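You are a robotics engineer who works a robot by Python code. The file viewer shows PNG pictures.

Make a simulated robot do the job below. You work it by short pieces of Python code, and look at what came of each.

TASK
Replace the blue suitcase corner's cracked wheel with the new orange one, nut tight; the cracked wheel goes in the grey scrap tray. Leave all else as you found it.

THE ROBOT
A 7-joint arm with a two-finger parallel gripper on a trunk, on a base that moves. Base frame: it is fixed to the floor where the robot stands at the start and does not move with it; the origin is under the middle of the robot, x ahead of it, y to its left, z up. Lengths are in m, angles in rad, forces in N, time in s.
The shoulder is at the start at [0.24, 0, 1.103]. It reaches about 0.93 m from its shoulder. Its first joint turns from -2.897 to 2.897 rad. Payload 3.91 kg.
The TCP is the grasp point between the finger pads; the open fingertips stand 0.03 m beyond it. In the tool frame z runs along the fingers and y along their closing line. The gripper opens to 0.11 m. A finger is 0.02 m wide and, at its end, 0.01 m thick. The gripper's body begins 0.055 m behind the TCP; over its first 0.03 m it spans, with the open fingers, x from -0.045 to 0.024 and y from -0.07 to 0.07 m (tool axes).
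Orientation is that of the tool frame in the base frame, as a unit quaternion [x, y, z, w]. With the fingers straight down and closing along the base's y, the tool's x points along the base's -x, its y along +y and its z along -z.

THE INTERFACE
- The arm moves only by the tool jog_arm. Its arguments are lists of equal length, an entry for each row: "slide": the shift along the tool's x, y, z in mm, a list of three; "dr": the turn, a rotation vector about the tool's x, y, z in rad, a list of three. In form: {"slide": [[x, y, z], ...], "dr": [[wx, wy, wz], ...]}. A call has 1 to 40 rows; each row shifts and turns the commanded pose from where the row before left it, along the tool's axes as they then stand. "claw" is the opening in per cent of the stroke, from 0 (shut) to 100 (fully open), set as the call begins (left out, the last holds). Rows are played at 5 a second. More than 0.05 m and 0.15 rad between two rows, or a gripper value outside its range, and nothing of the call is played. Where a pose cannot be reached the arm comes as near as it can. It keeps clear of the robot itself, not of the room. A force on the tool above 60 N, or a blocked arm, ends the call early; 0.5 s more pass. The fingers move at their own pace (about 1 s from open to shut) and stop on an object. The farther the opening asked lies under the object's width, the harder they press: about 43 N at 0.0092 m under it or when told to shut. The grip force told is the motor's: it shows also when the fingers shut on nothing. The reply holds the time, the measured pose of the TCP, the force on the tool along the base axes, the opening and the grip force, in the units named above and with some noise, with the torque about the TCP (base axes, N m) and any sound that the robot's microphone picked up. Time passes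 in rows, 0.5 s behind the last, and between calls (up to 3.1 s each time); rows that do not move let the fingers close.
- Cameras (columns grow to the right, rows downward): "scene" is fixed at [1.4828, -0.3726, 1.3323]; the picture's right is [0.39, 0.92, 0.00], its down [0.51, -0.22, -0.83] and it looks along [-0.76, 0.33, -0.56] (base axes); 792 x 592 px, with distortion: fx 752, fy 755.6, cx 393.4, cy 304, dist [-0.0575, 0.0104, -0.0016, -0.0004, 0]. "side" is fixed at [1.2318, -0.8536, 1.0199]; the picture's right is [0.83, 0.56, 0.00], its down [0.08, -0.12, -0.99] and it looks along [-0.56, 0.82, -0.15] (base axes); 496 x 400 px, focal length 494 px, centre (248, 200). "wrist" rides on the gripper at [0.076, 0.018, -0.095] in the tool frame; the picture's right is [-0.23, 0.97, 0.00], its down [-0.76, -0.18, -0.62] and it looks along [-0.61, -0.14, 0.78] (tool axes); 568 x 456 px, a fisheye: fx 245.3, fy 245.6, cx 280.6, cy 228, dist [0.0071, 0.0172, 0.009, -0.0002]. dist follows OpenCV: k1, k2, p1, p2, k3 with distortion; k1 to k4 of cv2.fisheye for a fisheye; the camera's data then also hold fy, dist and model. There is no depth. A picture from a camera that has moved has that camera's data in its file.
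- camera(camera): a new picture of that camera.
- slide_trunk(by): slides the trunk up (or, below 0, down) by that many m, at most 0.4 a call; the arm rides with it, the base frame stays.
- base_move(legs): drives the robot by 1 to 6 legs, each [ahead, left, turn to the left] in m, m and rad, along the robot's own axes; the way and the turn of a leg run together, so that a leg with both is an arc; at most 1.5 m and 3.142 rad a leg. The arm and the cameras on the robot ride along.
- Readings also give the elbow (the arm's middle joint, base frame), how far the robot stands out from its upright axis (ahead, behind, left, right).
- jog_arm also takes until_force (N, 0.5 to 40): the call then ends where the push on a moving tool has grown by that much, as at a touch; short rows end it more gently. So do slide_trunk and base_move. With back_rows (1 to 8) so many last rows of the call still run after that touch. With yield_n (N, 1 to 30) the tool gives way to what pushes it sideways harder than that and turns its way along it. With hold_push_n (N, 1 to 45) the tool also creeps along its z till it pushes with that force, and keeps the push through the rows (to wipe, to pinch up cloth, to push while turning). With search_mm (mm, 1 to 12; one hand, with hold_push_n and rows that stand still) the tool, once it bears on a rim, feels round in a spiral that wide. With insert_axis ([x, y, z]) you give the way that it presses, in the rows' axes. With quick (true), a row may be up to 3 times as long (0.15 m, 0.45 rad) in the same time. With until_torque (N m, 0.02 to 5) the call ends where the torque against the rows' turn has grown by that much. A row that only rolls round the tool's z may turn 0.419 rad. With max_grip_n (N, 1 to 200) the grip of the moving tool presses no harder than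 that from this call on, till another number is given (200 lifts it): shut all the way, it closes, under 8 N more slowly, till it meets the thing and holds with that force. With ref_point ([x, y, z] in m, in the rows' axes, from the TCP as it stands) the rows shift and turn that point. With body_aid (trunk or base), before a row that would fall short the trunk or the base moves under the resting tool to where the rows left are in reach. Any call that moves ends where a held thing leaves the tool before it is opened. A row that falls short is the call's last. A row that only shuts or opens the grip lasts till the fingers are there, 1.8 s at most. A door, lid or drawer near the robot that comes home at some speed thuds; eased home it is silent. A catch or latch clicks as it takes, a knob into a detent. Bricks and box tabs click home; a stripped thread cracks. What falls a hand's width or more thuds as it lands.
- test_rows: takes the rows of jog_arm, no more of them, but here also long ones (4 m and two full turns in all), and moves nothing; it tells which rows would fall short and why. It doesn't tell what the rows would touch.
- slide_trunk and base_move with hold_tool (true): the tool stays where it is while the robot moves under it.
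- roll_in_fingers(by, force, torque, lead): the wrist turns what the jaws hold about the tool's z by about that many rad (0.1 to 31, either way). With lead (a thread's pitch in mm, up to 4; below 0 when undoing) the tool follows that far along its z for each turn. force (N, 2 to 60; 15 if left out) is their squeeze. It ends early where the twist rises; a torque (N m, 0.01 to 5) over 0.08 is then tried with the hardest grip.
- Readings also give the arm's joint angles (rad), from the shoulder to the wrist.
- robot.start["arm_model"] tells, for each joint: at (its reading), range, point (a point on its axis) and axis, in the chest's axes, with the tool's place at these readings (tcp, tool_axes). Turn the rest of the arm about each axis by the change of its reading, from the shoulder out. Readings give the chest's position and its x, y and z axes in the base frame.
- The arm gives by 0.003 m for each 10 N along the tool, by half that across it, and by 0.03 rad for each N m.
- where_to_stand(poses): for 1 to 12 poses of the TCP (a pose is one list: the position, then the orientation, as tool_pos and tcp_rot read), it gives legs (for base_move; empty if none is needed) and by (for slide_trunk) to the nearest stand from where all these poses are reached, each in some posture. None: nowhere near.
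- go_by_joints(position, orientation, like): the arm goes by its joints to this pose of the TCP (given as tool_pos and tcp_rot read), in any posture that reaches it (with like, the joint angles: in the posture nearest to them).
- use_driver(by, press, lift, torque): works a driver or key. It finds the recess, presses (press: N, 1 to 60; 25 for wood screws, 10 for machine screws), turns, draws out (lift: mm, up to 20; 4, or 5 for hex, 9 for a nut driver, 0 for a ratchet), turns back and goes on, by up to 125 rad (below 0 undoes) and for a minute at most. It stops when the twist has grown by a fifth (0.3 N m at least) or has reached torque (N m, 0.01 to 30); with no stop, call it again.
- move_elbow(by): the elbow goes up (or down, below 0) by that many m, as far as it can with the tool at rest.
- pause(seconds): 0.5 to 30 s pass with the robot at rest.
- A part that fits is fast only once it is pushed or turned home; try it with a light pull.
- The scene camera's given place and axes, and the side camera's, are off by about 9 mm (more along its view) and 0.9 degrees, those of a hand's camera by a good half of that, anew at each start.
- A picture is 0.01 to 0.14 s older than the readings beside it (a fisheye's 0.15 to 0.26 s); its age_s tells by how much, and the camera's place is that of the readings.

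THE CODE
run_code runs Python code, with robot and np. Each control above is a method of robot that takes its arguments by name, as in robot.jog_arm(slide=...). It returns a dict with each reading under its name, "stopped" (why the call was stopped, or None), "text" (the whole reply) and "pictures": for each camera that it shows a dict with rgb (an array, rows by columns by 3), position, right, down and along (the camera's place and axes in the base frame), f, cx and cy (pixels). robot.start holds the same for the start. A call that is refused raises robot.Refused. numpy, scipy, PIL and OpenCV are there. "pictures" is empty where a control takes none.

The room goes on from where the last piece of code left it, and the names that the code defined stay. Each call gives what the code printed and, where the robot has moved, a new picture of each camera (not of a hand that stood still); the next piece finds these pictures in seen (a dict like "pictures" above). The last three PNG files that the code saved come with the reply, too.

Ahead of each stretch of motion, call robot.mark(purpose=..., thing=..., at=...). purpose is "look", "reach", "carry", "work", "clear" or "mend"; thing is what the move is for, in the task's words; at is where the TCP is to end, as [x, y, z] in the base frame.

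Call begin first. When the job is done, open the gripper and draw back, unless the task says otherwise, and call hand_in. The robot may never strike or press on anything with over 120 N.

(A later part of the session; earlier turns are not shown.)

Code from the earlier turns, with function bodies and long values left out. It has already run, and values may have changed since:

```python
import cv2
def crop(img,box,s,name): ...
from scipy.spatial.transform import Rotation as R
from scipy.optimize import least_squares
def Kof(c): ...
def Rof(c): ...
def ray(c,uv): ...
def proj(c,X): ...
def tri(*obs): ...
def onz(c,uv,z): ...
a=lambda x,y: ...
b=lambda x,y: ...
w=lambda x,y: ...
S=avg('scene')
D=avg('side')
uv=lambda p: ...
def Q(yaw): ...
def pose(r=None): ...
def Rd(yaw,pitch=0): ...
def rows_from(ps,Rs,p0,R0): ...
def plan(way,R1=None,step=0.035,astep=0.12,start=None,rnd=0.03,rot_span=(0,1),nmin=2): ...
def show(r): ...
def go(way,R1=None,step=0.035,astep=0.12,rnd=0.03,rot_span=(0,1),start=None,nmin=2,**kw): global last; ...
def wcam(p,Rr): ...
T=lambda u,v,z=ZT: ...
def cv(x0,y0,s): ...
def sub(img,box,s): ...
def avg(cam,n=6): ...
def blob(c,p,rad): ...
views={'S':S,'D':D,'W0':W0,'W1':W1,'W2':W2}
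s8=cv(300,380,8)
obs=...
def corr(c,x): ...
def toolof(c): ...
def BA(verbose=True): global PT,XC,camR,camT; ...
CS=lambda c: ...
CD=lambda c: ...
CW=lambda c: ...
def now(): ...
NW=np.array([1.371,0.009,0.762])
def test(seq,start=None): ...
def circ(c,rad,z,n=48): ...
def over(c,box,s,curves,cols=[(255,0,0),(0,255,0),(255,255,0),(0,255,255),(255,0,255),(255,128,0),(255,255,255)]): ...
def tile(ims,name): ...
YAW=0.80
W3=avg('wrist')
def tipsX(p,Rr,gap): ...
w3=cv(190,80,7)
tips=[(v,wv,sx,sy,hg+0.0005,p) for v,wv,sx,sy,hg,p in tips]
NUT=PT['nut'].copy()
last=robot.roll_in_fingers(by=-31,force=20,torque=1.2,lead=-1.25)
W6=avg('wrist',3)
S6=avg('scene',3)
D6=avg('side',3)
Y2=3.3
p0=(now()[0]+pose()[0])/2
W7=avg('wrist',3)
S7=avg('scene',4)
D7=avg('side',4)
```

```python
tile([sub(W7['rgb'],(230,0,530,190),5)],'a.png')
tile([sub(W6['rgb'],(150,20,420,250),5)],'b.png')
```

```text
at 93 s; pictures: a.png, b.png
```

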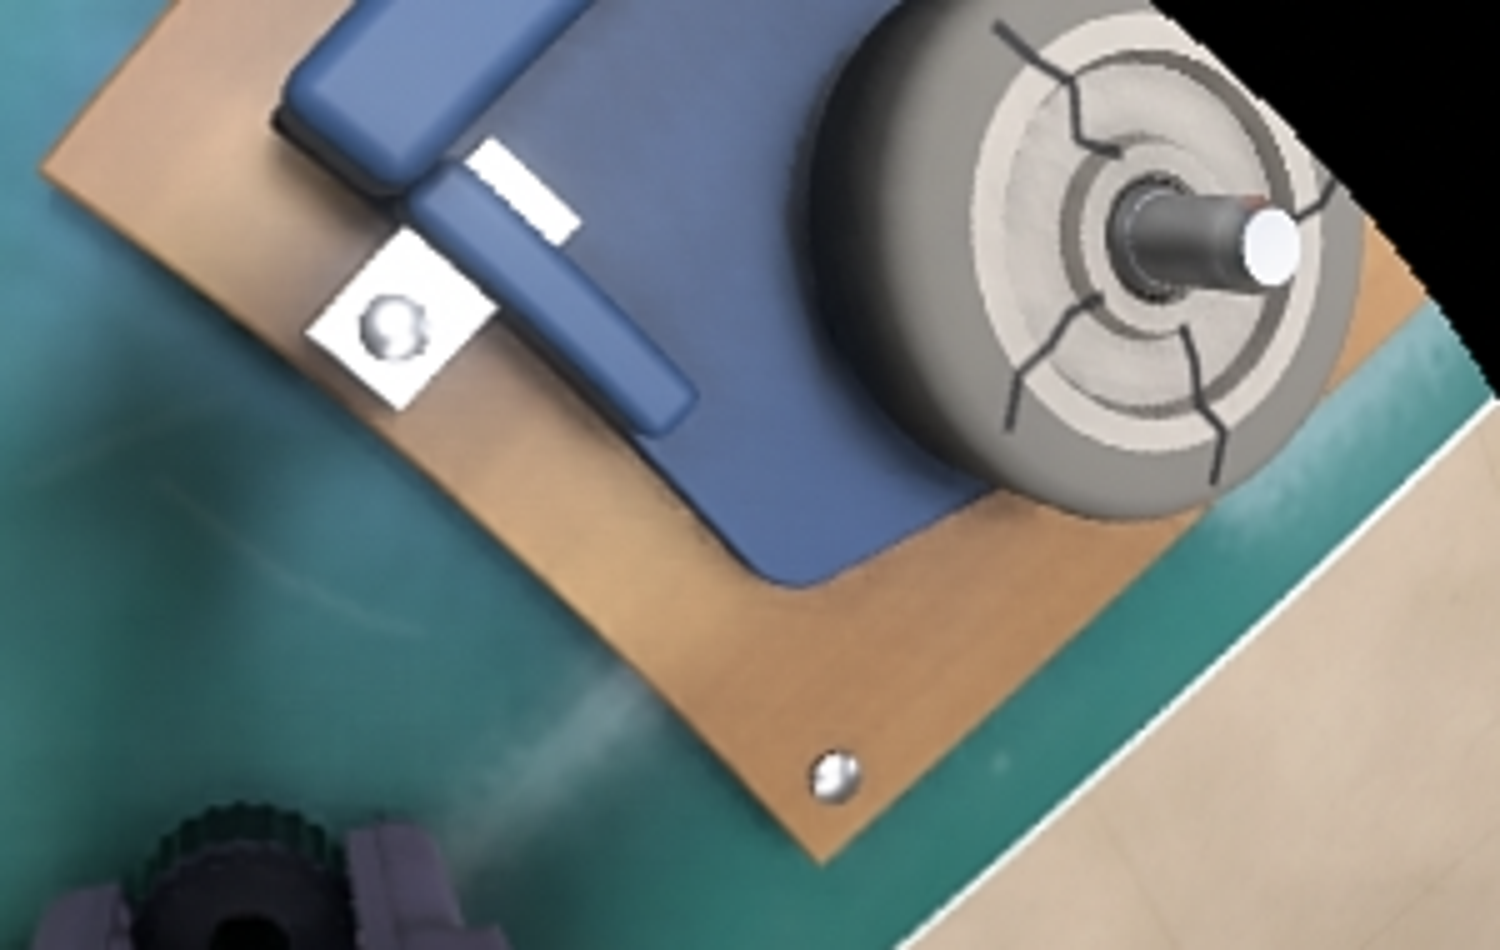

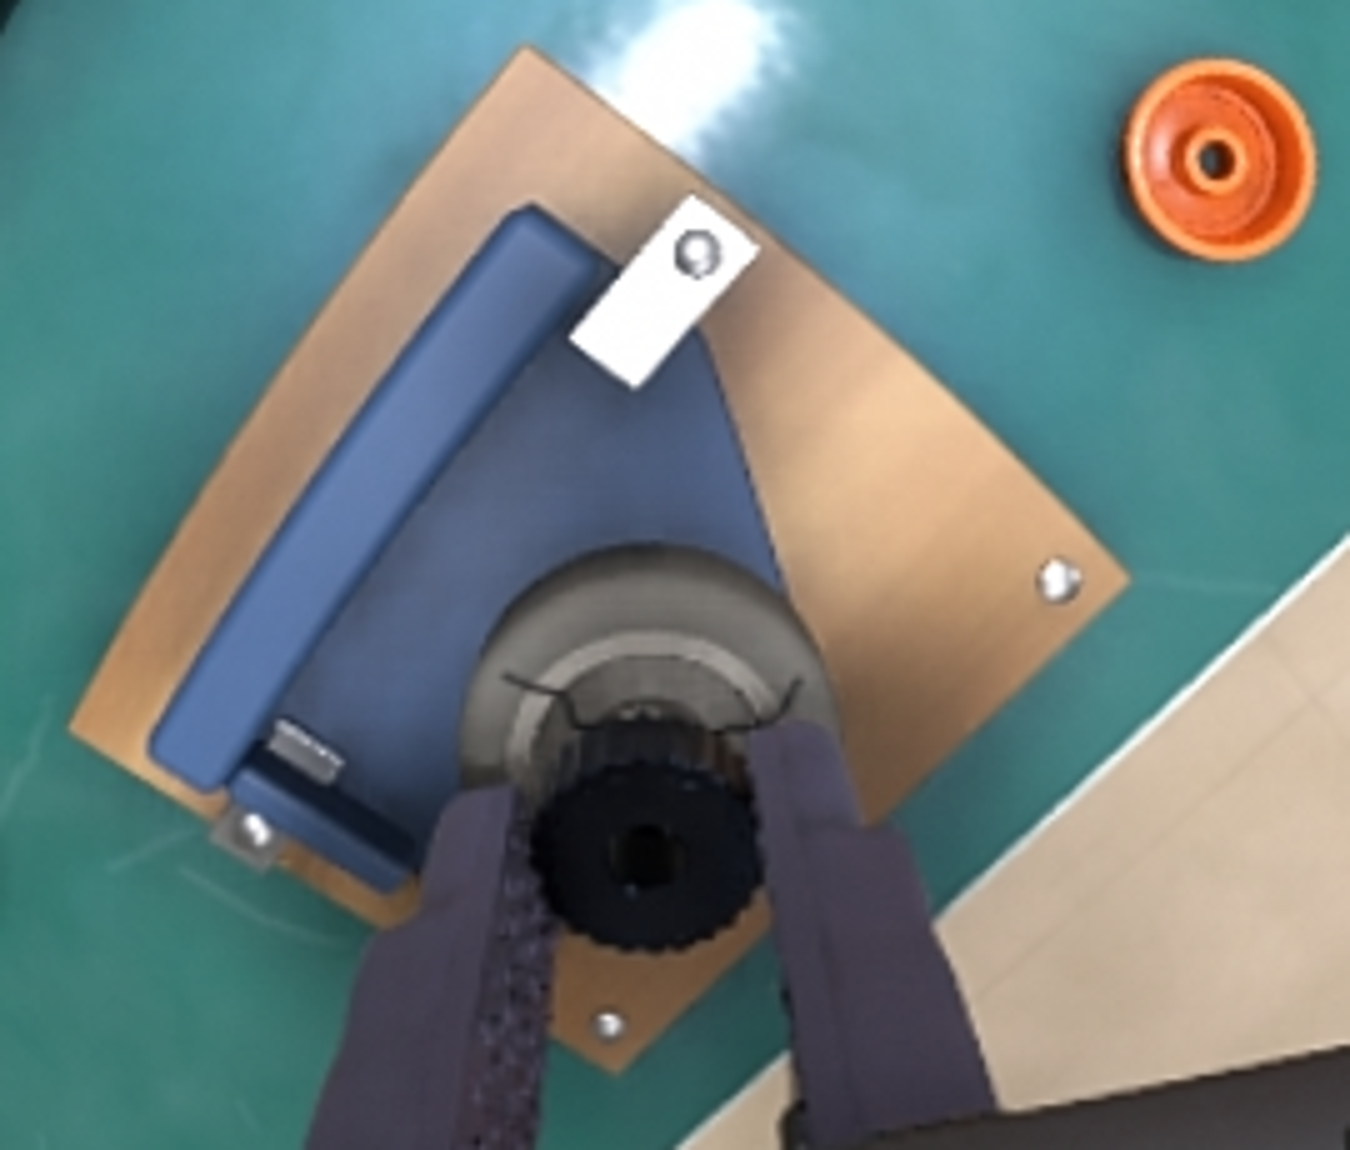

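```python
views['W6']=W6;views['W7']=W7;w7=cv(230,0,5);w6=cv(150,20,5)
for n,p in {'nut':(1271,246),'sc2':(835,777),'cl2':(394,327),'k3':(38,170),'k4':(821,866)}.items(): obs[n]['W7']=w7(*p)
for n,p in {'sc1':(1059,580),'sc2':(609,1025),'cl1':(698,253),'cl2':(254,830),'k1':(1132,578),'k2':(526,44),'k3':(66,728),'k4':(616,1078)}.items(): obs[n]['W6']=w6(*p)
for n,(p,rad) in {'capA':((393,52),24),'capB':((75,201),16),'b2':((132,191),18),'capC':((89,271),12),'b3':((37,121),17)}.items(): obs[n]['W6']=blob(W6,p,rad)
for n,(p,rad) in {'capB':((62,125),26),'b2':((162,94),30),'capC':((79,248),17)}.items(): obs[n]['W7']=blob(W7,p,rad)
obs['nut2']={'W7':cv(220,120,6)(358,412),'S':cv(330,340,8)(642,236)}
def corr(c,x,fs=0):
    c=dict(c);M=Rof(c);c['position']=c['position']+M@x[:3];M=M@R.from_rotvec(x[3:]).as_matrix();c['right'],c['down'],c['along']=M.T
    c['fy']=c.get('fy',c['f'])*(1+fs);c['f']=c['f']*(1+fs);return c
def BA(verbose=True):
    global XC,PT,DV
    names=[n for n in obs if len(obs[n])>1];wv=[k for k in views if k[0]=='W'];n0=24;n1=n0+6*len(wv)
    X0=np.concatenate([np.zeros(n1)]+[tri(*[(views[v],p) for v,p in obs[n].items()])[0] for n in names])
    tp0={k:toolof(views[k]) for k in wv}
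    def res(x,pr=False):
        tp={k:(tp0[k][0]+x[n0+6*i:n0+6*i+3],R.from_rotvec(x[n0+6*i+3:n0+6*i+6])*tp0[k][1]) for i,k in enumerate(wv)}
        C={k:corr(wcam(*tp[k]),x[12:18],x[22]) for k in wv};C['S']=corr(views['S'],x[:6],x[20]);C['D']=corr(views['D'],x[6:12],x[21]);o=[]
        Xs=x[n1:].reshape(-1,3);E={}
        for v in C:
            idx=[i for i,n in enumerate(names) if v in obs[n]]
            e=np.atleast_2d(proj(C[v],Xs[idx]))-np.array([obs[names[i]][v] for i in idx]);o.append(e.ravel()/0.3)
            for i,q in zip(idx,e):E.setdefault(names[i],[]).append(round(float(np.linalg.norm(q)),2))
        if pr:
            for i,n in enumerate(names):
                if n[:3]!='box':print(n,Xs[i],E[n])
        for v,w_,sx,sy,hg,p in tips:
            pp,Rr=tp[w_];e=proj(C[v],pp+Rr.apply([sx*(0.01+x[18]),sy*(hg+x[23]),0.03+x[19]]))-p;o.append(e/0.6)
            if pr: print('tip',v,e)
        o+=[x[0:3]/.007,x[3:6]/.011,x[6:9]/.007,x[9:12]/.011,x[12:15]/.006,x[15:18]/.007,x[18:20]/.0007,x[20:23]/.006,x[23:24]/.001]
        o.append((x[n0:n1].reshape(-1,6)/[.0007,.0007,.0007,.002,.002,.002]).ravel())
        return np.concatenate(o)
    s=least_squares(res,X0,loss='soft_l1',f_scale=2,x_scale=0.001);XC=s.x[:n0];PT={n:s.x[n1+3*i:n1+3+3*i] for i,n in enumerate(names)}
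    DV=dict(zip(wv,s.x[n0:n1].reshape(-1,6)))
    sd=np.sqrt(np.diag(np.linalg.inv(s.jac.T@s.jac)))
    if verbose: res(s.x,True)
    print(XC[:18].reshape(3,6),XC[18:],'sd nut',sd[n1:n1+3],s.cost)
    for k in DV: print(k,DV[k])
BA()
CS=lambda c:corr(c,XC[0:6],XC[20]);CD=lambda c:corr(c,XC[6:12],XC[21]);CW=lambda c:corr(c,XC[12:18],XC[22])
print('table',tri((CS(S),s8(947,1020)),(CD(D),b(858,499))))
```

```text
nut [ 0.9344 -0.1701  0.8045] [0.16, 0.31, 0.09, 0.01, 0.19, 0.25]
sc1 [ 0.95   -0.2347  0.7618] [0.39, 0.18, 0.01, 0.36, 0.08, 0.45]
sc2 [ 0.869  -0.1575  0.7618] [0.28, 0.37, 0.22, 0.23, 0.02, 0.1, 0.28]
cl1 [ 1.0009 -0.1812  0.7705] [0.26, 0.32, 0.36, 0.33]
cl2 [ 0.92   -0.1039  0.7695] [0.23, 0.15, 0.45, 0.44, 0.09]
k1 [ 0.9502 -0.2469  0.7605] [0.35, 0.51, 0.37, 0.48, 0.16, 0.26]
k2 [ 1.0329 -0.1604  0.761 ] [0.81, 0.16, 0.53, 0.5, 0.1]
k3 [ 0.9391 -0.0711  0.7614] [0.1, 0.2, 0.37, 0.35, 0.2]
k4 [ 0.8567 -0.1576  0.7617] [0.32, 0.31, 0.03, 0.34, 0.11, 0.3, 0.12]
capA [ 1.0167 -0.2583  0.7573] [0.4, 0.21, 0.23, 0.32, 0.17, 0.41]
capB [0.9164 0.0616 0.757 ] [0.14, 0.07, 0.13, 0.15, 0.25]
capC [0.8021 0.1196 0.7566] [0.05, 0.28, 0.2, 0.14, 0.03, 0.02, 0.09, 0.15]
b1 [ 0.8053 -0.0279  0.7525] [0.28, 0.15, 0.29, 0.15, 0.2]
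b2 [ 0.9144 -0.0213  0.7522] [0.05, 0.35, 0.03, 0.12, 0.15]
b3 [1.0123 0.0693 0.7527] [0.07, 0.1, 0.06, 0.21]
b4 [1.0704 0.1164 0.7534] [0.02, 0.01]
b5 [1.1339 0.1551 0.7534] [0.01, 0.0]
nut2 [ 0.8496 -0.0852  0.7635] [0.16, 0.35]
tip W0 [ 0.3675 -0.2169]
tip W0 [ 0.0858 -0.6529]
tip W0 [-0.7457 -0.0894]
tip W0 [-0.6187 -0.3792]
tip S [-0.1093 -0.129 ]
tip S [0.2016 0.2218]
tip S [0.1173 0.0724]
tip D [0.0903 0.0077]
tip D [ 0.0732 -0.1673]
tip W3 [-0.2661 -0.2872]
tip W3 [ 0.4427 -0.1691]
tip S [ 0.0293 -1.778 ]
tip S [ 0.0121 -1.8361]
tip D [-0.0636 -1.6647]
[[-0.0055  0.0023  0.0047 -0.0057  0.0035  0.0114]
 [-0.0017  0.0021  0.0035 -0.0045 -0.0053 -0.0042]
 [ 0.0007  0.0098 -0.0075 -0.0018  0.0022  0.0059]] [-0.0002  0.0001 -0.0003  0.0007 -0.0008  0.0003] sd nut [0.0005 0.0004 0.0008] 69.53675502038911
W0 [ 0.0001 -0.     -0.0001 -0.0002  0.0003  0.0003]
W1 [ 0.0014 -0.0001 -0.     -0.0017 -0.0015  0.0001]
W2 [-0.0003  0.0004 -0.0003 -0.0004 -0.0001 -0.003 ]
W3 [ 0.0012 -0.0003  0.0031  0.004   0.0011 -0.0003]
W6 [-0.0013 -0.0003 -0.0007  0.0003 -0.0004  0.0011]
W7 [-0.0008  0.0003 -0.0002 -0.0008  0.      0.0007]
table (array([ 1.0327, -0.1604,  0.751 ]), [0.0002, 0.0002])
at 93 s; pictures: none, as the robot has not moved
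```

```python
tips=[t_ for t_ in tips if not(t_[1]=='W3' and t_[0]!='W3')];BA(False);NUT=PT['nut'].copy();print(NUT)
def CV(k):
    p,Rr=toolof(views[k]);return CW(wcam(p+DV[k][:3],R.from_rotvec(DV[k][3:])*Rr))|{'rgb':views[k]['rgb']}
X,e=tri((CV('W7'),w7(700,397)),(CS(S7),cv(330,340,8)(548,512)));print('short wall end',X,e,uv(X-NUT));zs=X[2]
A_=onz(CV('W7'),w7(702,397),zs);B_=onz(CV('W7'),w7(455,160),zs);A2=onz(CV('W7'),w7(655,442),zs);print(uv(A_-NUT),uv(B_-NUT),uv(A2-NUT))
X,e=tri((CV('W6'),w6(598,255)),(CS(S),s8(790,685)));print('long wall',X,e,uv(X-NUT));zl=X[2]
C_=onz(CV('W6'),w6(598,255),zl);E_=onz(CV('W6'),w6(212,790),zl);print(uv(C_-NUT),uv(E_-NUT))
walls=np.concatenate([np.linspace(p,q,40)-[0,0,dz] for p,q in [(A_,B_),(A_,A2),(C_,E_)] for dz in (0,.003,.006,.009)])
def clear(p,Rr,gap):
    q=Rr.inv().apply(walls-p);q[:,1]=np.abs(q[:,1])
    lo=np.array([-.01,gap/2,-.05]);hi=np.array([.01,gap/2+.011,.03])
    return np.linalg.norm(np.maximum(0,np.maximum(lo-q,q-hi)),axis=1).min()
for yaw in np.arange(2.7,3.9,.1):
    Rr=Rd(yaw,-.62);c_=np.array([NUT[0],NUT[1],.778])
    print(round(yaw,1),round(clear(np.array([NUT[0],NUT[1],.801]),Rd(yaw),.066),4),round(clear(c_-Rr.apply([-.004,0,.023]),Rr,.062),4))
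```

```text
[[-0.0059  0.0025  0.003  -0.006   0.004   0.0107]
 [-0.0015  0.0026  0.0018 -0.0045 -0.0057 -0.0039]
 [ 0.0005  0.0096 -0.0067 -0.0018  0.0025  0.0057]] [-0.0002  0.     -0.0002  0.     -0.0019  0.0002] sd nut [0.0004 0.0004 0.0008] 55.81470293703693
W0 [-0.      0.     -0.0001 -0.0005  0.0007  0.0008]
W1 [ 0.0012 -0.0002 -0.0001 -0.0014 -0.0014  0.0002]
W2 [-0.0003  0.0002 -0.0004 -0.      0.0008 -0.0028]
W3 [ 0.0007 -0.0002  0.0036  0.0029  0.0003 -0.0008]
W6 [-0.0009 -0.0003 -0.0006  0.0001 -0.0006  0.0012]
W7 [-0.0005  0.0005 -0.0001 -0.0009  0.0001  0.0008]
[ 0.9345 -0.1699  0.8037]
short wall end [ 0.9147 -0.1299  0.7783] [0.0006, 0.0006] [-0.0418  0.0158]
[-0.0416  0.0151] [-0.0415  0.0455] [-0.0478  0.0152]
long wall [ 1.0025 -0.1681  0.7829] [0.0003, 0.0003] [0.0485 0.0476]
[0.0486 0.0474] [-0.045   0.0479]
2.7 0.0028 0.0031
2.8 0.0034 0.0031
2.9 0.0046 0.0035
3.0 0.006 0.0045
3.1 0.0053 0.0059
3.2 0.0028 0.0053
3.3 0.0007 0.0035
3.4 0.0 0.0019
3.5 0.0 0.002
3.6 0.0002 0.0022
3.7 0.0001 0.0021
3.8 0.0 0.0015
at 93 s; pictures: none, as the robot has not moved
```

```python
def go(way,R1=None,step=0.035,astep=0.12,rnd=0.03,rot_span=(0,1),start=None,nmin=2,pre=0,post=0,**kw):
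    global last
    sl,dr=plan(way,R1,step,astep,start,rnd,rot_span,nmin);Z=[[0,0,0]]
    last=robot.jog_arm(slide=Z*pre+sl+Z*post,dr=Z*pre+dr+Z*post,**kw);brief(last);return last
def brief(r):
    print(' | '.join(l for l in r['text'].split('\n') if not l.startswith(('chest','stands','robot x','joints allow'))))
def here():
    p,Rr=now();q,Rq=pose();return (p+q)/2,R.concatenate([Rr,Rq]).mean()
def grip(claw,n=1,**kw):
    global last
    last=robot.jog_arm(slide=[[0,0,0]]*n,dr=[[0,0,0]]*n,claw=claw,**kw);brief(last);return last
NUT2=PT['nut2'].copy();st=here()
robot.mark(purpose="reach",thing="cracked wheel",at=[NUT[0],NUT[1],0.801])
r=go([[st[0][0],st[0][1],0.856],[NUT[0],NUT[1],0.856],[NUT[0],NUT[1],0.801]],Rd(3.05),start=st,step=0.022,rnd=0.025,rot_span=(0.2,0.75),pre=3,claw=60)
```

```text
clock: 96.9 | tool_pos: [0.9335, -0.1706, 0.8022] | tcp_rot: [0.999, -0.048, 0.002, 0.002] | ft_force: [0.1, -0.7, 0.4] | wrist_torque: [-0.04, -0.02, 0.0] | finger_gap: 0.0655 | finger_force: 0.1 | joint angles: [1.838, 1.297, -1.672, 2.082, 1.278, -1.618, -2.342] | elbow: [0.6362, -0.3782, 1.0017] | trunk travel left (down, up): [-0.616, 0.067]
at 97 s; pictures: scene, wrist, side
```

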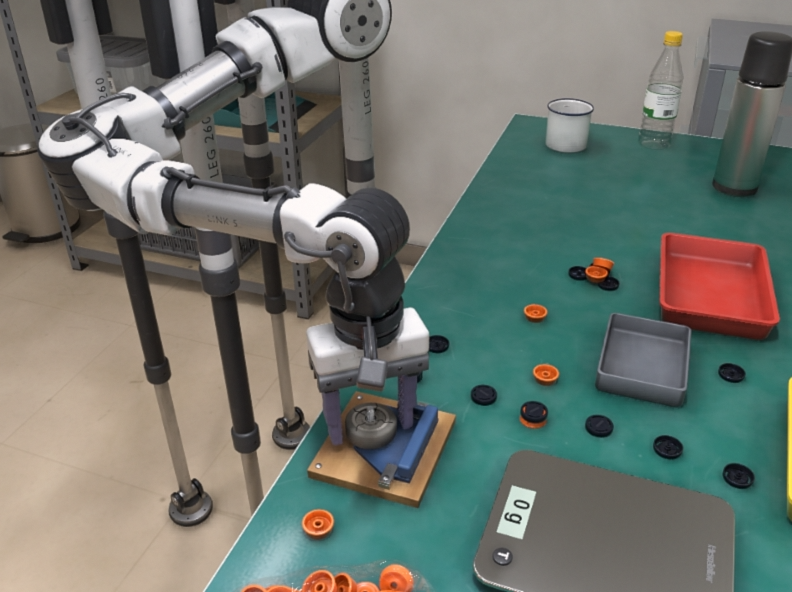

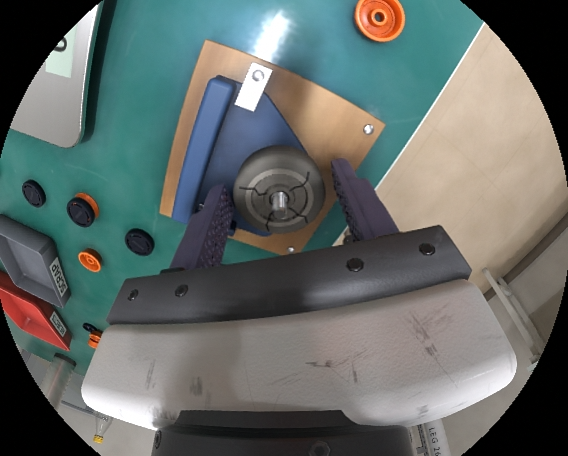

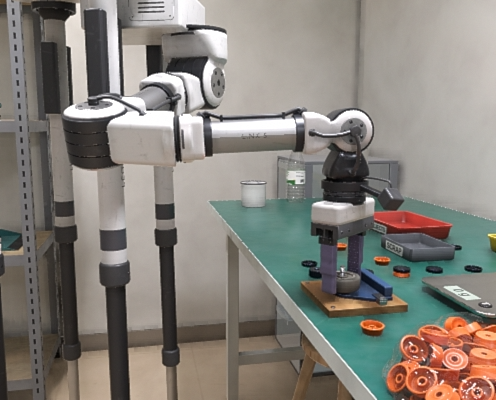

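```python
c3=cv(400,220,3);d4=cv(200,110,4)
TR=[tri((CS(S),c3(*p)),(CD(D),d4(*q))) for p,q in [((596,455),(840,558)),((858,510),(1019,545)),((636,282),(726,497)),((872,322),(888,492))]]
for t_ in TR:print(t_)
TC=np.mean([t_[0] for t_ in TR],0);print(TC)
W8=avg('wrist',3)
robot.mark(purpose="reach",thing="cracked wheel",at=[NUT[0],NUT[1],0.801])
grip(0,max_grip_n=30)
W8g=avg('wrist',3);st=here();print(st[0]);G_old=st
robot.mark(purpose="carry",thing="cracked wheel",at=[TC[0],TC[1],0.79])
r=go([st[0]+[0,0,0.058]],start=st,step=0.012)
```

```text
(array([0.9555, 0.1069, 0.774 ]), [0.0001, 0.0001])
(array([1.0242, 0.1761, 0.7759]), [0.0004, 0.0004])
(array([0.8688, 0.1903, 0.7772]), [0.0009, 0.0009])
(array([0.9352, 0.2624, 0.7767]), [0.0007, 0.0007])
[0.9459 0.1839 0.776 ]
clock: 98.2 | tool_pos: [0.9335, -0.1706, 0.8022] | tcp_rot: [0.999, -0.048, 0.002, 0.002] | ft_force: [0.5, -0.2, 0.6] | mean force: [-0.02, 0.04, 0.27] | wrist_torque: [0.0, 0.01, -0.01] | finger_gap: 0.0527 | finger_force: 27.1 | joint angles: [1.838, 1.297, -1.672, 2.082, 1.278, -1.618, -2.342] | elbow: [0.6362, -0.3782, 1.0017] | trunk travel left (down, up): [-0.616, 0.067]
[ 0.9339 -0.1703  0.8022]
clock: 100.0 | tool_pos: [0.9327, -0.1711, 0.8599] | tcp_rot: [0.999, -0.048, 0.002, 0.002] | ft_force: [0.0, -0.6, -0.6] | wrist_torque: [-0.01, -0.04, 0.03] | finger_gap: 0.0527 | finger_force: 27.5 | joint angles: [1.826, 1.368, -1.555, 2.115, 1.4, -1.688, -2.314] | elbow: [0.6427, -0.3815, 1.0276] | trunk travel left (down, up): [-0.616, 0.067]
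at 100 s; pictures: scene, wrist, side
```

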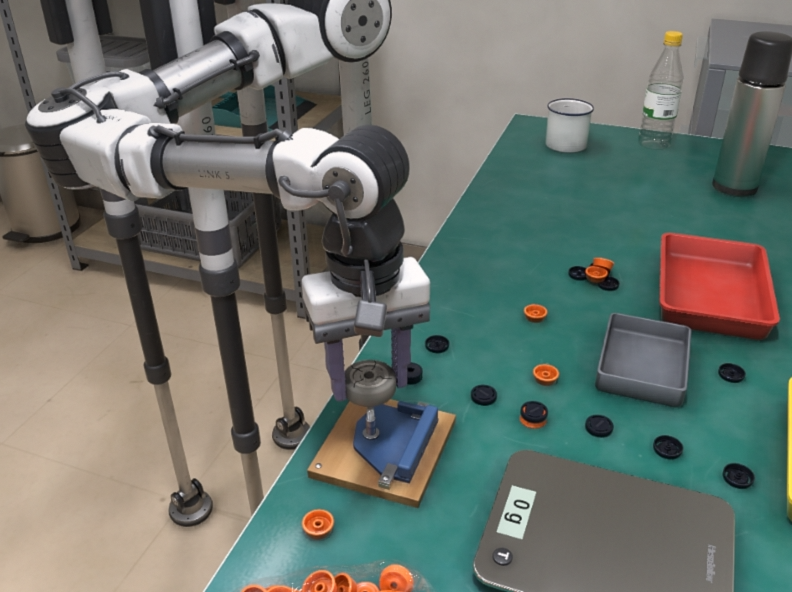

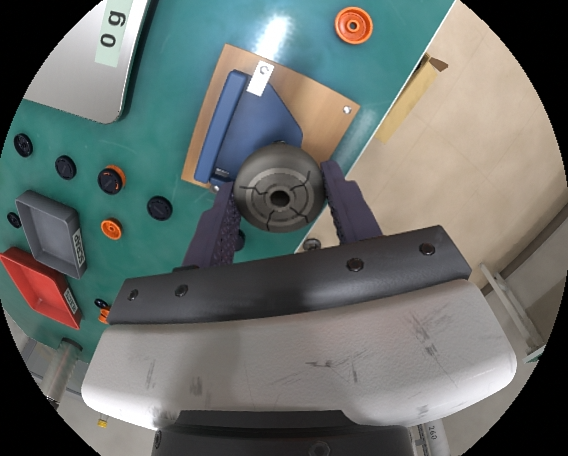

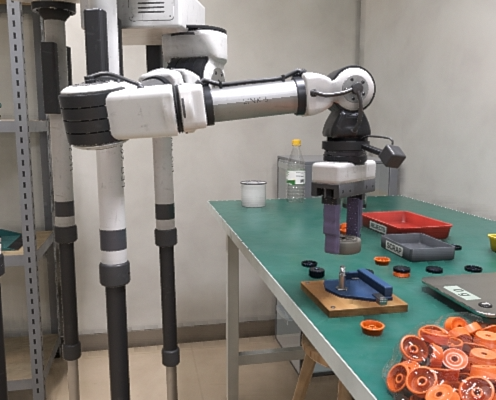

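```python
S9=avg('scene',5);D9=avg('side',5);W9=avg('wrist',3)
tile([sub(S9['rgb'],(340,395,410,465),10),sub(D9['rgb'],(318,255,368,305),14)],'a.png')
robot.mark(purpose="carry",thing="cracked wheel",at=[TC[0],TC[1],0.788])
r=go([[TC[0],TC[1],0.86],[TC[0],TC[1],0.795]],Rd(3.05),start=here(),step=0.04,rnd=0.04)
r=go([[TC[0],TC[1],0.783]],Rd(3.05),step=0.0025,until_force=3)
```

```text
clock: 103.3 | tool_pos: [0.9457, 0.1838, 0.7958] | tcp_rot: [0.999, -0.048, 0.0, -0.004] | ft_force: [-0.7, 0.4, -0.4] | wrist_torque: [0.01, 0.02, 0.01] | finger_gap: 0.0527 | finger_force: 27.0 | joint angles: [0.929, 1.262, -1.614, 1.897, 1.265, -1.62, -1.627] | elbow: [0.8612, -0.1688, 0.9906] | trunk travel left (down, up): [-0.616, 0.067]
clock: 105.1 | tool_pos: [0.9473, 0.184, 0.7871] | tcp_rot: [0.999, -0.043, -0.002, 0.0] | ft_force: [-0.2, 0.2, 0.8] | wrist_torque: [0.01, 0.0, 0.01] | finger_gap: 0.0527 | finger_force: 26.8 | joint angles: [0.922, 1.253, -1.63, 1.881, 1.253, -1.614, -1.639] | elbow: [0.8586, -0.1668, 0.9852] | trunk travel left (down, up): [-0.616, 0.066] | stopped in row 7: the force on the tool changed by as much as was asked; the commanded pose now lies on the row's line, as far along as the tool got
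at 105 s; pictures: scene, wrist, side, a.png
```

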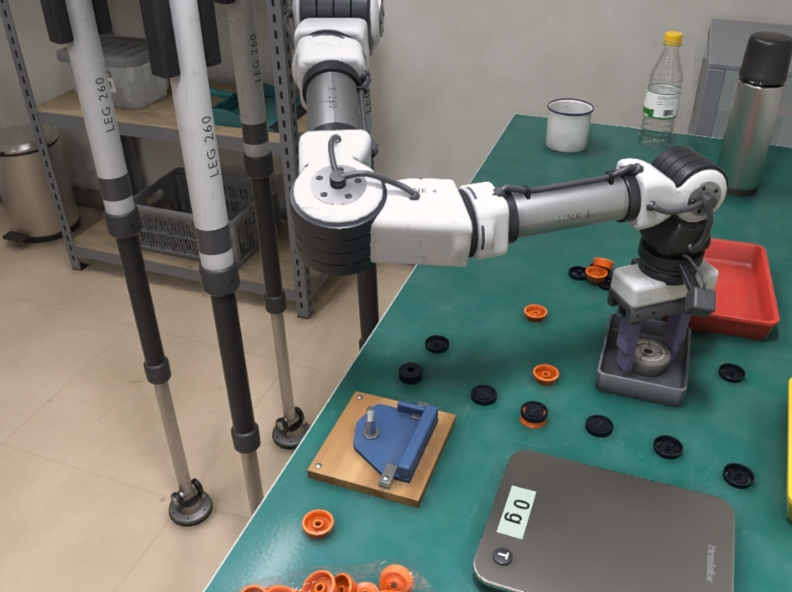

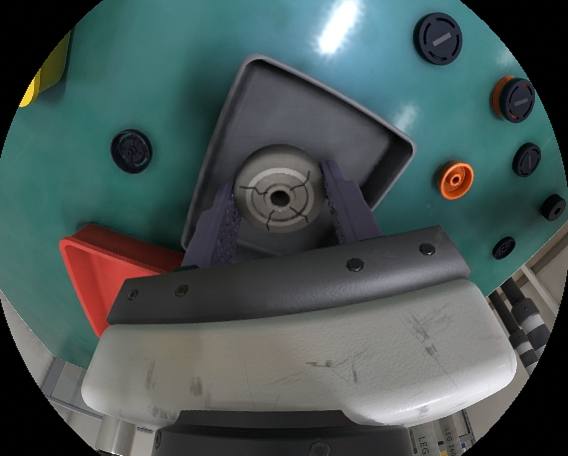

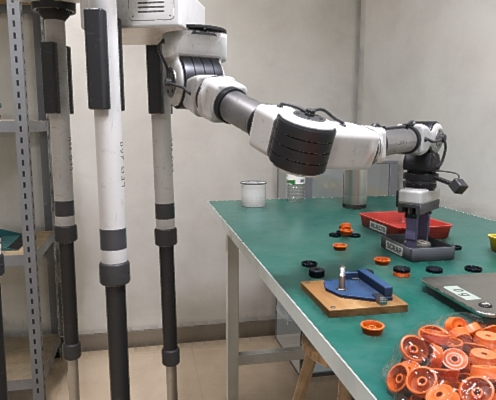

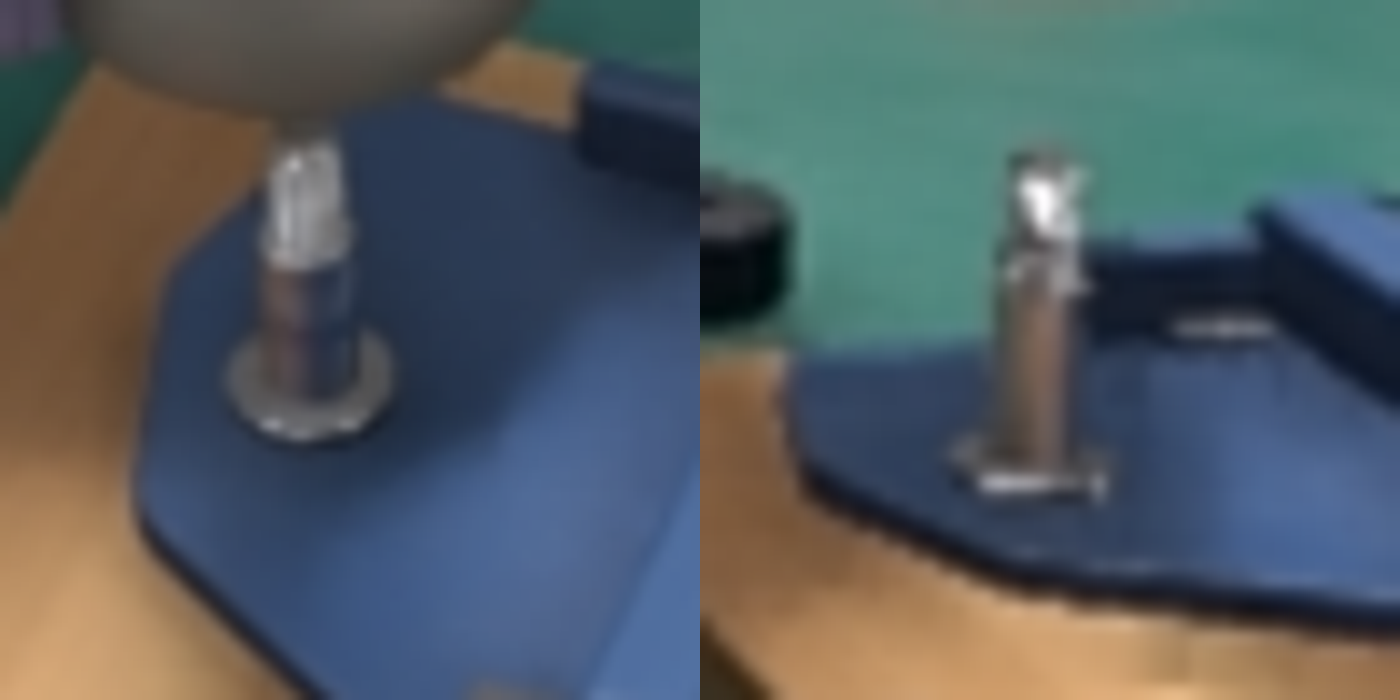

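```python
X=onz(CV('W2'),(205.3,218.6),0.773);print(X)
NW=np.array([X[0],X[1],0.7615]);st=here()
for pit in (-0.5,-0.55,-0.6):
    RW=Rd(3.1,pit);G=NW-RW.apply([-.003,0,.023]);H=G+[-0.015,0,0.06]
    sl,dr=plan([[st[0][0],st[0][1],0.875],[H[0]-0.04,H[1]+0.01,0.875],H],RW,0.04,0.12,st,0.04,(0.15,0.9))
    s2,d2=plan([G],RW,0.02,start=(H,RW))
    print(pit,len(sl),len(s2),robot.test_rows(slide=sl+s2,dr=dr+d2)['text'])
```

```text
[1.3746 0.0116 0.773 ]
-0.5 18 5 would fall short: row 20, 21, 22, 23 (row 20: the arm is stretched; short by 0.009 m and 0.0 rad; no clear posture reaches the last pose from here; it does with the base 0.1 m ahead and 0.0 to the left; with body_aid the robot looks for a place from which the rows are in reach)
-0.55 18 5 would fall short: row 22, 23 (row 22: the arm is stretched; short by 0.014 m and 0.0 rad; the last pose is in reach with the trunk moved by -0.1 m; with body_aid the robot looks for a place from which the rows are in reach)
-0.6 18 5 would fall short: row 23 (row 23: the arm is stretched; short by 0.005 m and 0.0 rad; the last pose is in reach with the trunk moved by -0.05 m; with body_aid the robot looks for a place from which the rows are in reach)
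at 105 s; pictures: scene, wrist, side
```

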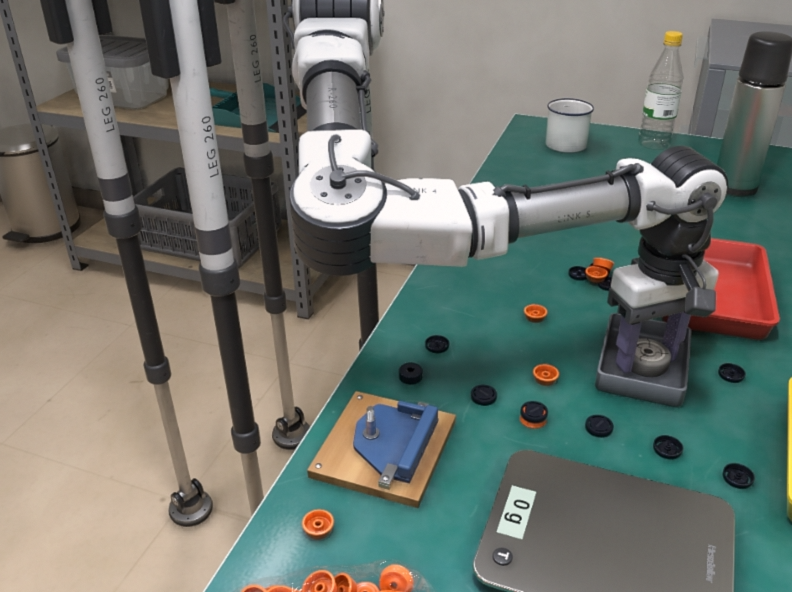

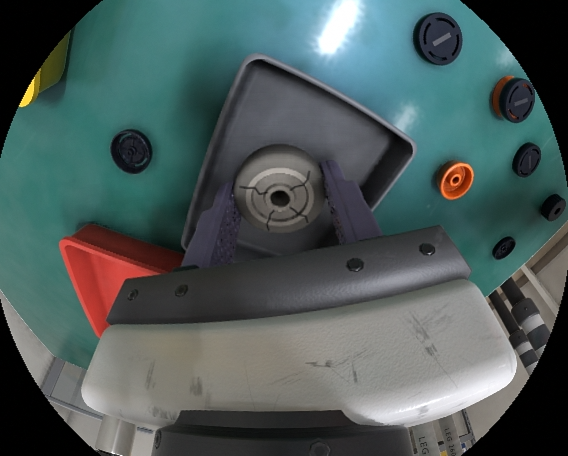

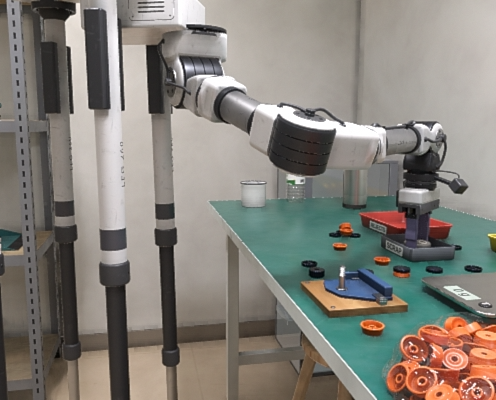

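```python
AX=np.array([NUT[0],NUT[1],.778])
for pit in (-0.6,-0.63,-0.66):
    RW=Rd(3.1,pit);off=-RW.apply([-.003,0,.023]);G=NW+off;H=G+[-0.015,0,0.06]
    for y2 in (3.0,3.15):
        RA=Rd(y2,pit);A=AX-RA.apply([-.003,0,.023])
        seq=[(st[0]+[0,0,.09],st[1]),(H,RW),(G,RW),(H+[0,0,.02],RW)]+[((H+[0,0,.02])*(1-f)+(A+[0,0,.065])*f,Rd(3.1+(y2-3.1)*f,pit)) for f in np.linspace(0,1,15)[1:]]+[(A+[0,0,z],RA) for z in (.045,.03,.015,0)]
        print(pit,y2,len(seq),test(seq,st))
```

```text
-0.6 3.0 22 would fall short: row 3 (row 3: the arm is stretched; short by 0.003 m and 0.0 rad; another posture of the arm reaches the last pose; with body_aid the robot looks for a place from which the rows are in reach)
-0.6 3.15 22 would fall short: row 3 (row 3: the arm is stretched; short by 0.003 m and 0.0 rad; another posture of the arm reaches the last pose; with body_aid the robot looks for a place from which the rows are in reach)
-0.63 3.0 22 every row is in reach
-0.63 3.15 22 every row is in reach
-0.66 3.0 22 every row is in reach
-0.66 3.15 22 every row is in reach
at 105 s; pictures: scene, wrist, side
```

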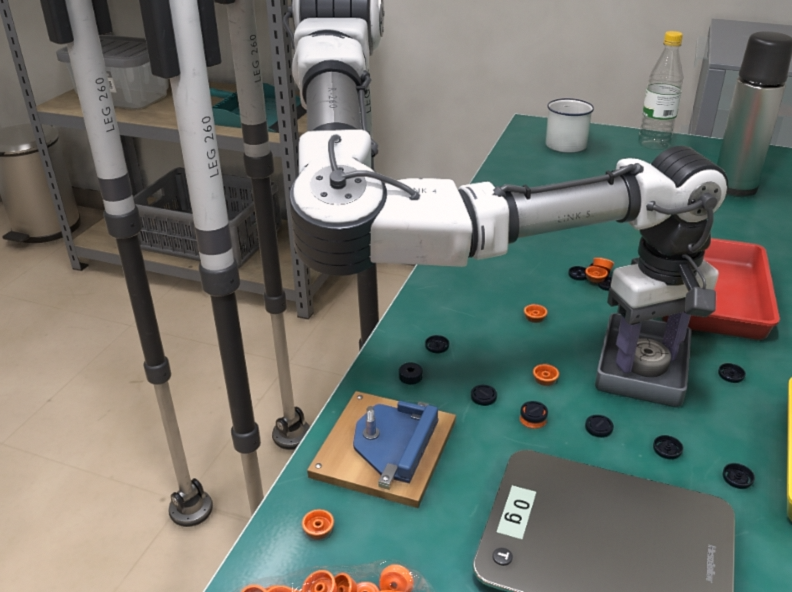

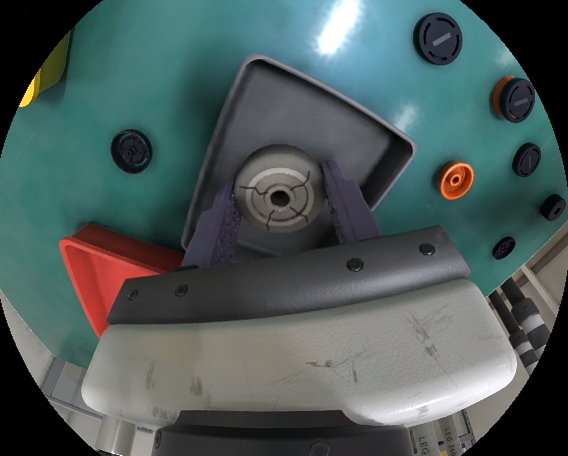

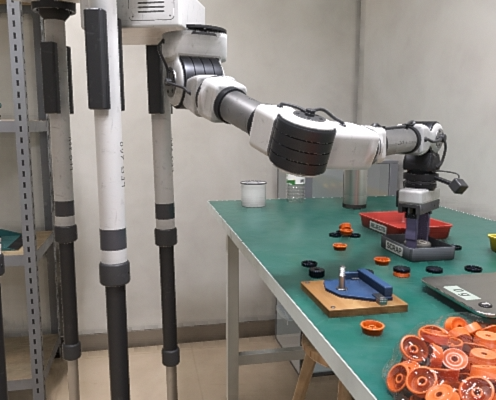

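```python
PIT=-0.65;RW=Rd(3.1,PIT);G=NW-RW.apply([-.003,0,.023]);H=G+[-0.012,0,0.055]
robot.mark(purpose="reach",thing="new orange wheel",at=G.tolist())
r=go([[st[0][0],st[0][1],0.875],[H[0]-0.04,H[1]+0.01,0.875],H],RW,step=0.04,start=st,rnd=0.04,rot_span=(0.15,0.9),pre=3,claw=63)
```

```text
clock: 110.2 | tool_pos: [1.3491, 0.0113, 0.8391] | tcp_rot: [0.947, -0.021, 0.32, 0.006] | ft_force: [-0.3, 0.0, 0.1] | wrist_torque: [0.0, -0.02, 0.0] | finger_gap: 0.0695 | finger_force: 0.2 | joint angles: [0.737, 1.379, -1.473, 0.74, 1.0, -0.935, -2.508] | elbow: [0.8906, -0.1093, 1.036] | trunk travel left (down, up): [-0.616, 0.066]
at 110 s; pictures: scene, wrist, side
```

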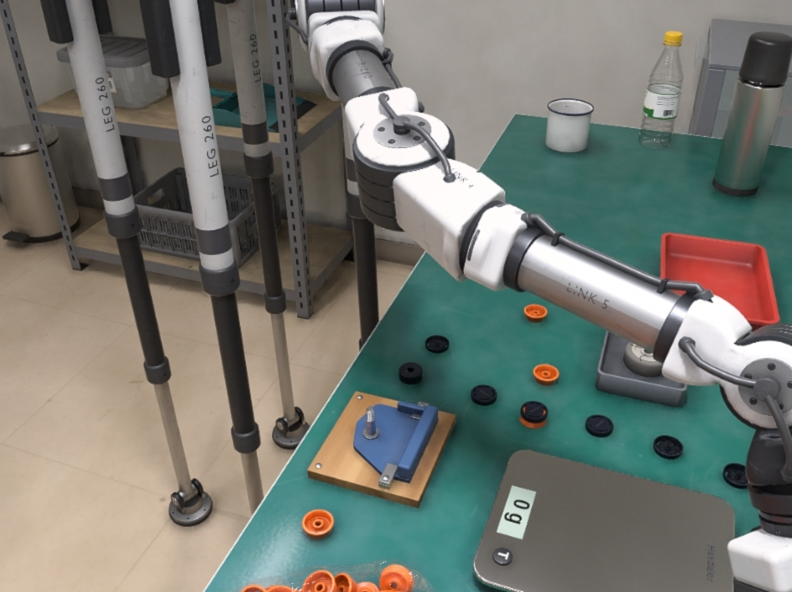

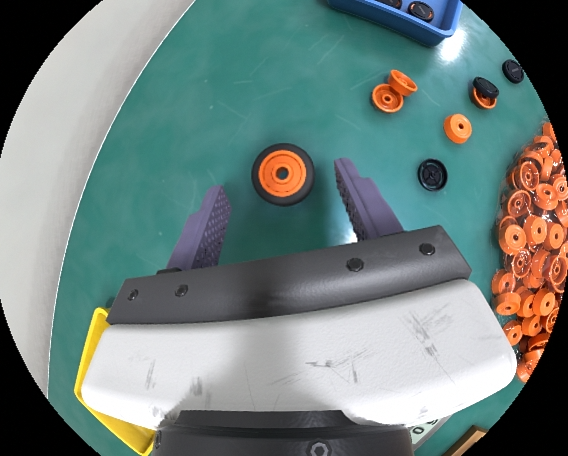

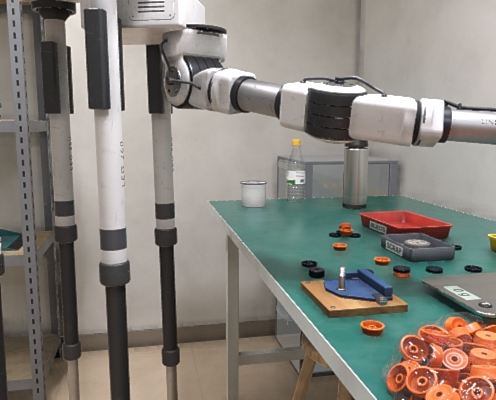

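```python
W10=avg('wrist',5);print(now()[0],(now()[1]*RW.inv()).as_rotvec())
from scipy import ndimage as ni
def hubfit(c,z,box):
    I=cv2.resize(c['rgb'][box[1]:box[3],box[0]:box[2]],None,fx=8,fy=8,interpolation=cv2.INTER_CUBIC)
    f=I[...,0]-I[...,2];m=ni.binary_fill_holes(f>0.5*np.percentile(f,92))
    lab,n=ni.label(m);l=np.argmax(np.bincount(lab.ravel())[1:])+1
    cs=cv2.findContours((lab==l).astype(np.uint8),cv2.RETR_EXTERNAL,cv2.CHAIN_APPROX_NONE)[0][0][::8,0]
    X=np.array([onz(c,(q+.5)/8-.5+box[:2],z) for q in cs])
    s=least_squares(lambda x:np.hypot(X[:,0]-x[0],X[:,1]-x[1])-x[2],[*X.mean(0)[:2],.02],loss='soft_l1',f_scale=.0003)
    return s.x,np.std(s.fun)
hf=hubfit(CW(W10),0.773,(245,135,320,212));print(hf)
c_=hf[0]
over(CW(W10),(210,125,360,235),9,[circ(c_,.019,.773),circ(c_,.027,.768),circ(c_,.0045,.773)]).save('a.png')
```

```text
[1.3506 0.0112 0.8396] [-0.0022 -0.0047 -0.003 ]
(array([1.3853, 0.0107, 0.0192]), np.float64(7.703911869530054e-05))
at 110 s; pictures: a.png
```

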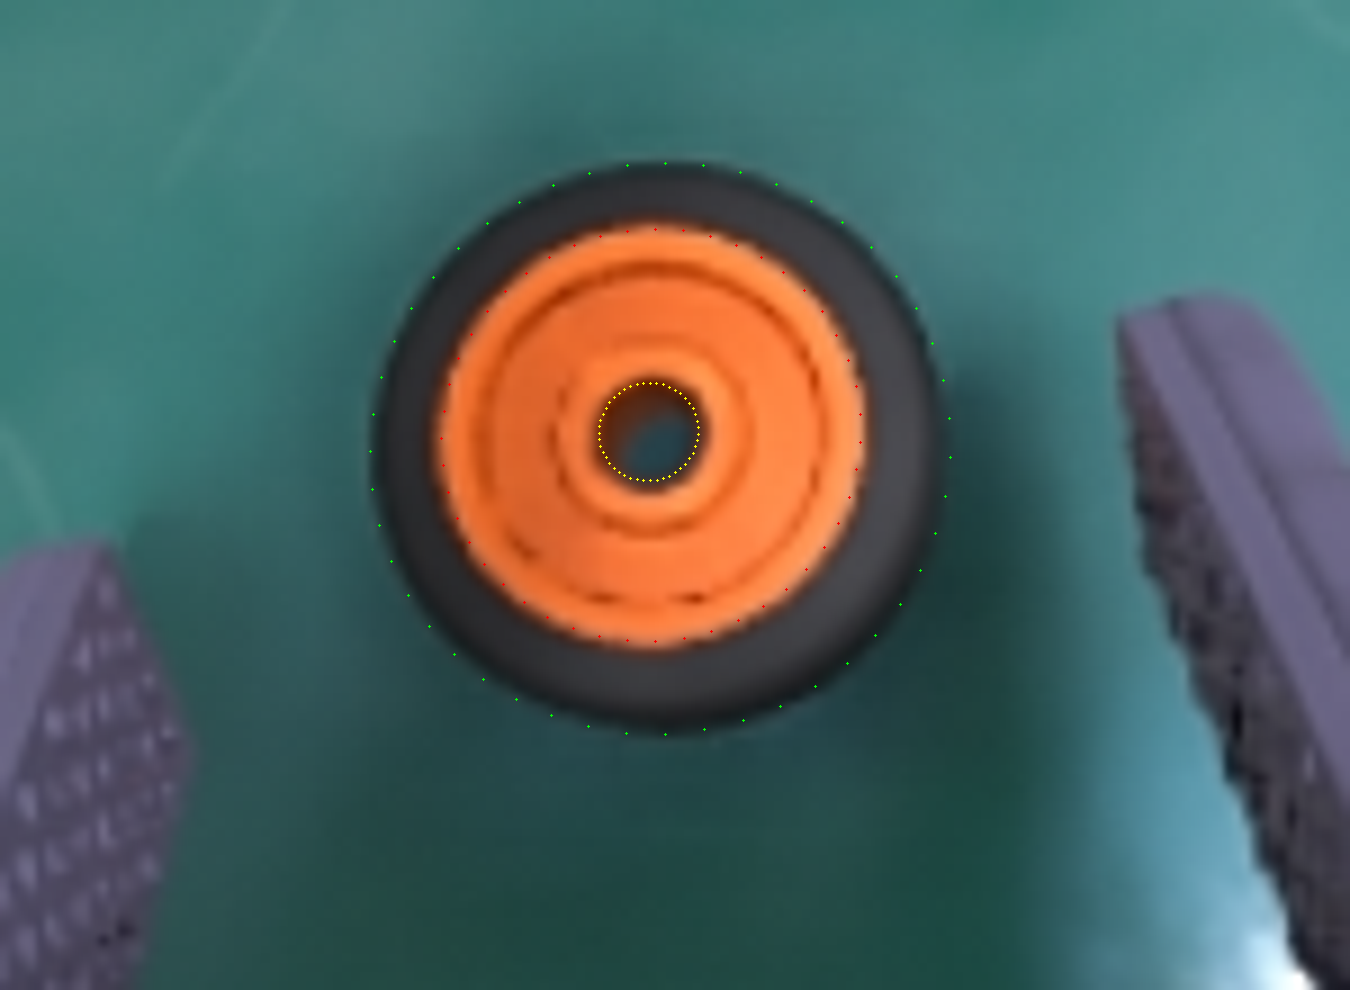

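```python
NW=np.array([c_[0],c_[1],0.7615]);OFF=np.array([-.0035,0,.024]);st=now()
for yaw in (3.1,3.18):
  for pit in (-0.65,-0.68,-0.71):
    Rr=Rd(yaw,pit);G=NW-Rr.apply(OFF)
    for ex in (0,0.005):
        s2,d2=plan([G+[ex,0,0]],Rr,0.02,start=st);print(yaw,pit,ex,robot.test_rows(slide=s2,dr=d2)['text'][:150])
for pit in (-0.68,-0.71):
    Rr=Rd(3.1,pit);G=NW-Rr.apply(OFF);A=AX-Rr.apply(OFF);H=G+[-.01,0,.08]
    seq=[(G,Rr)]+[(H*(1-f)+(A+[0,0,.065])*f,Rr) for f in np.linspace(0,1,15)]+[(A+[0,0,z],Rr) for z in (.045,.03,.015,0)]
    print(pit,test(seq,st))
```

```text
3.1 -0.65 0 would fall short: row 5 (row 5: the arm is stretched; short by 0.009 m and 0.0 rad; the last pose is in reach with the trunk moved by -0.05 m; with bo
3.1 -0.65 0.005 would fall short: row 4, 5 (row 4: the arm is stretched; short by 0.008 m and 0.0 rad; the last pose is in reach with the trunk moved by -0.1 m; with 
3.1 -0.68 0 every row is in reach
3.1 -0.68 0.005 would fall short: row 5 (row 5: the arm is stretched; short by 0.007 m and 0.0 rad; the last pose is in reach with the trunk moved by -0.05 m; with bo
3.1 -0.71 0 every row is in reach
3.1 -0.71 0.005 would fall short: row 5 (row 5: the arm is stretched; short by 0.004 m and 0.0 rad; the last pose is in reach with the trunk moved by -0.05 m; with bo
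3.18 -0.65 0 would fall short: row 5 (row 5: the arm is stretched; short by 0.008 m and 0.017 rad; the last pose is in reach with the trunk moved by -0.05 m; with 
3.18 -0.65 0.005 would fall short: row 4, 5 (row 4: the arm is stretched; short by 0.007 m and 0.017 rad; the last pose is in reach with the trunk moved by -0.05 m; wi
3.18 -0.68 0 every row is in reach
3.18 -0.68 0.005 would fall short: row 5 (row 5: the arm is stretched; short by 0.009 m and 0.017 rad; the last pose is in reach with the trunk moved by -0.05 m; with 
3.18 -0.71 0 every row is in reach
3.18 -0.71 0.005 every row is in reach
-0.68 every row is in reach
-0.71 every row is in reach
at 110 s; pictures: scene, wrist, side
```

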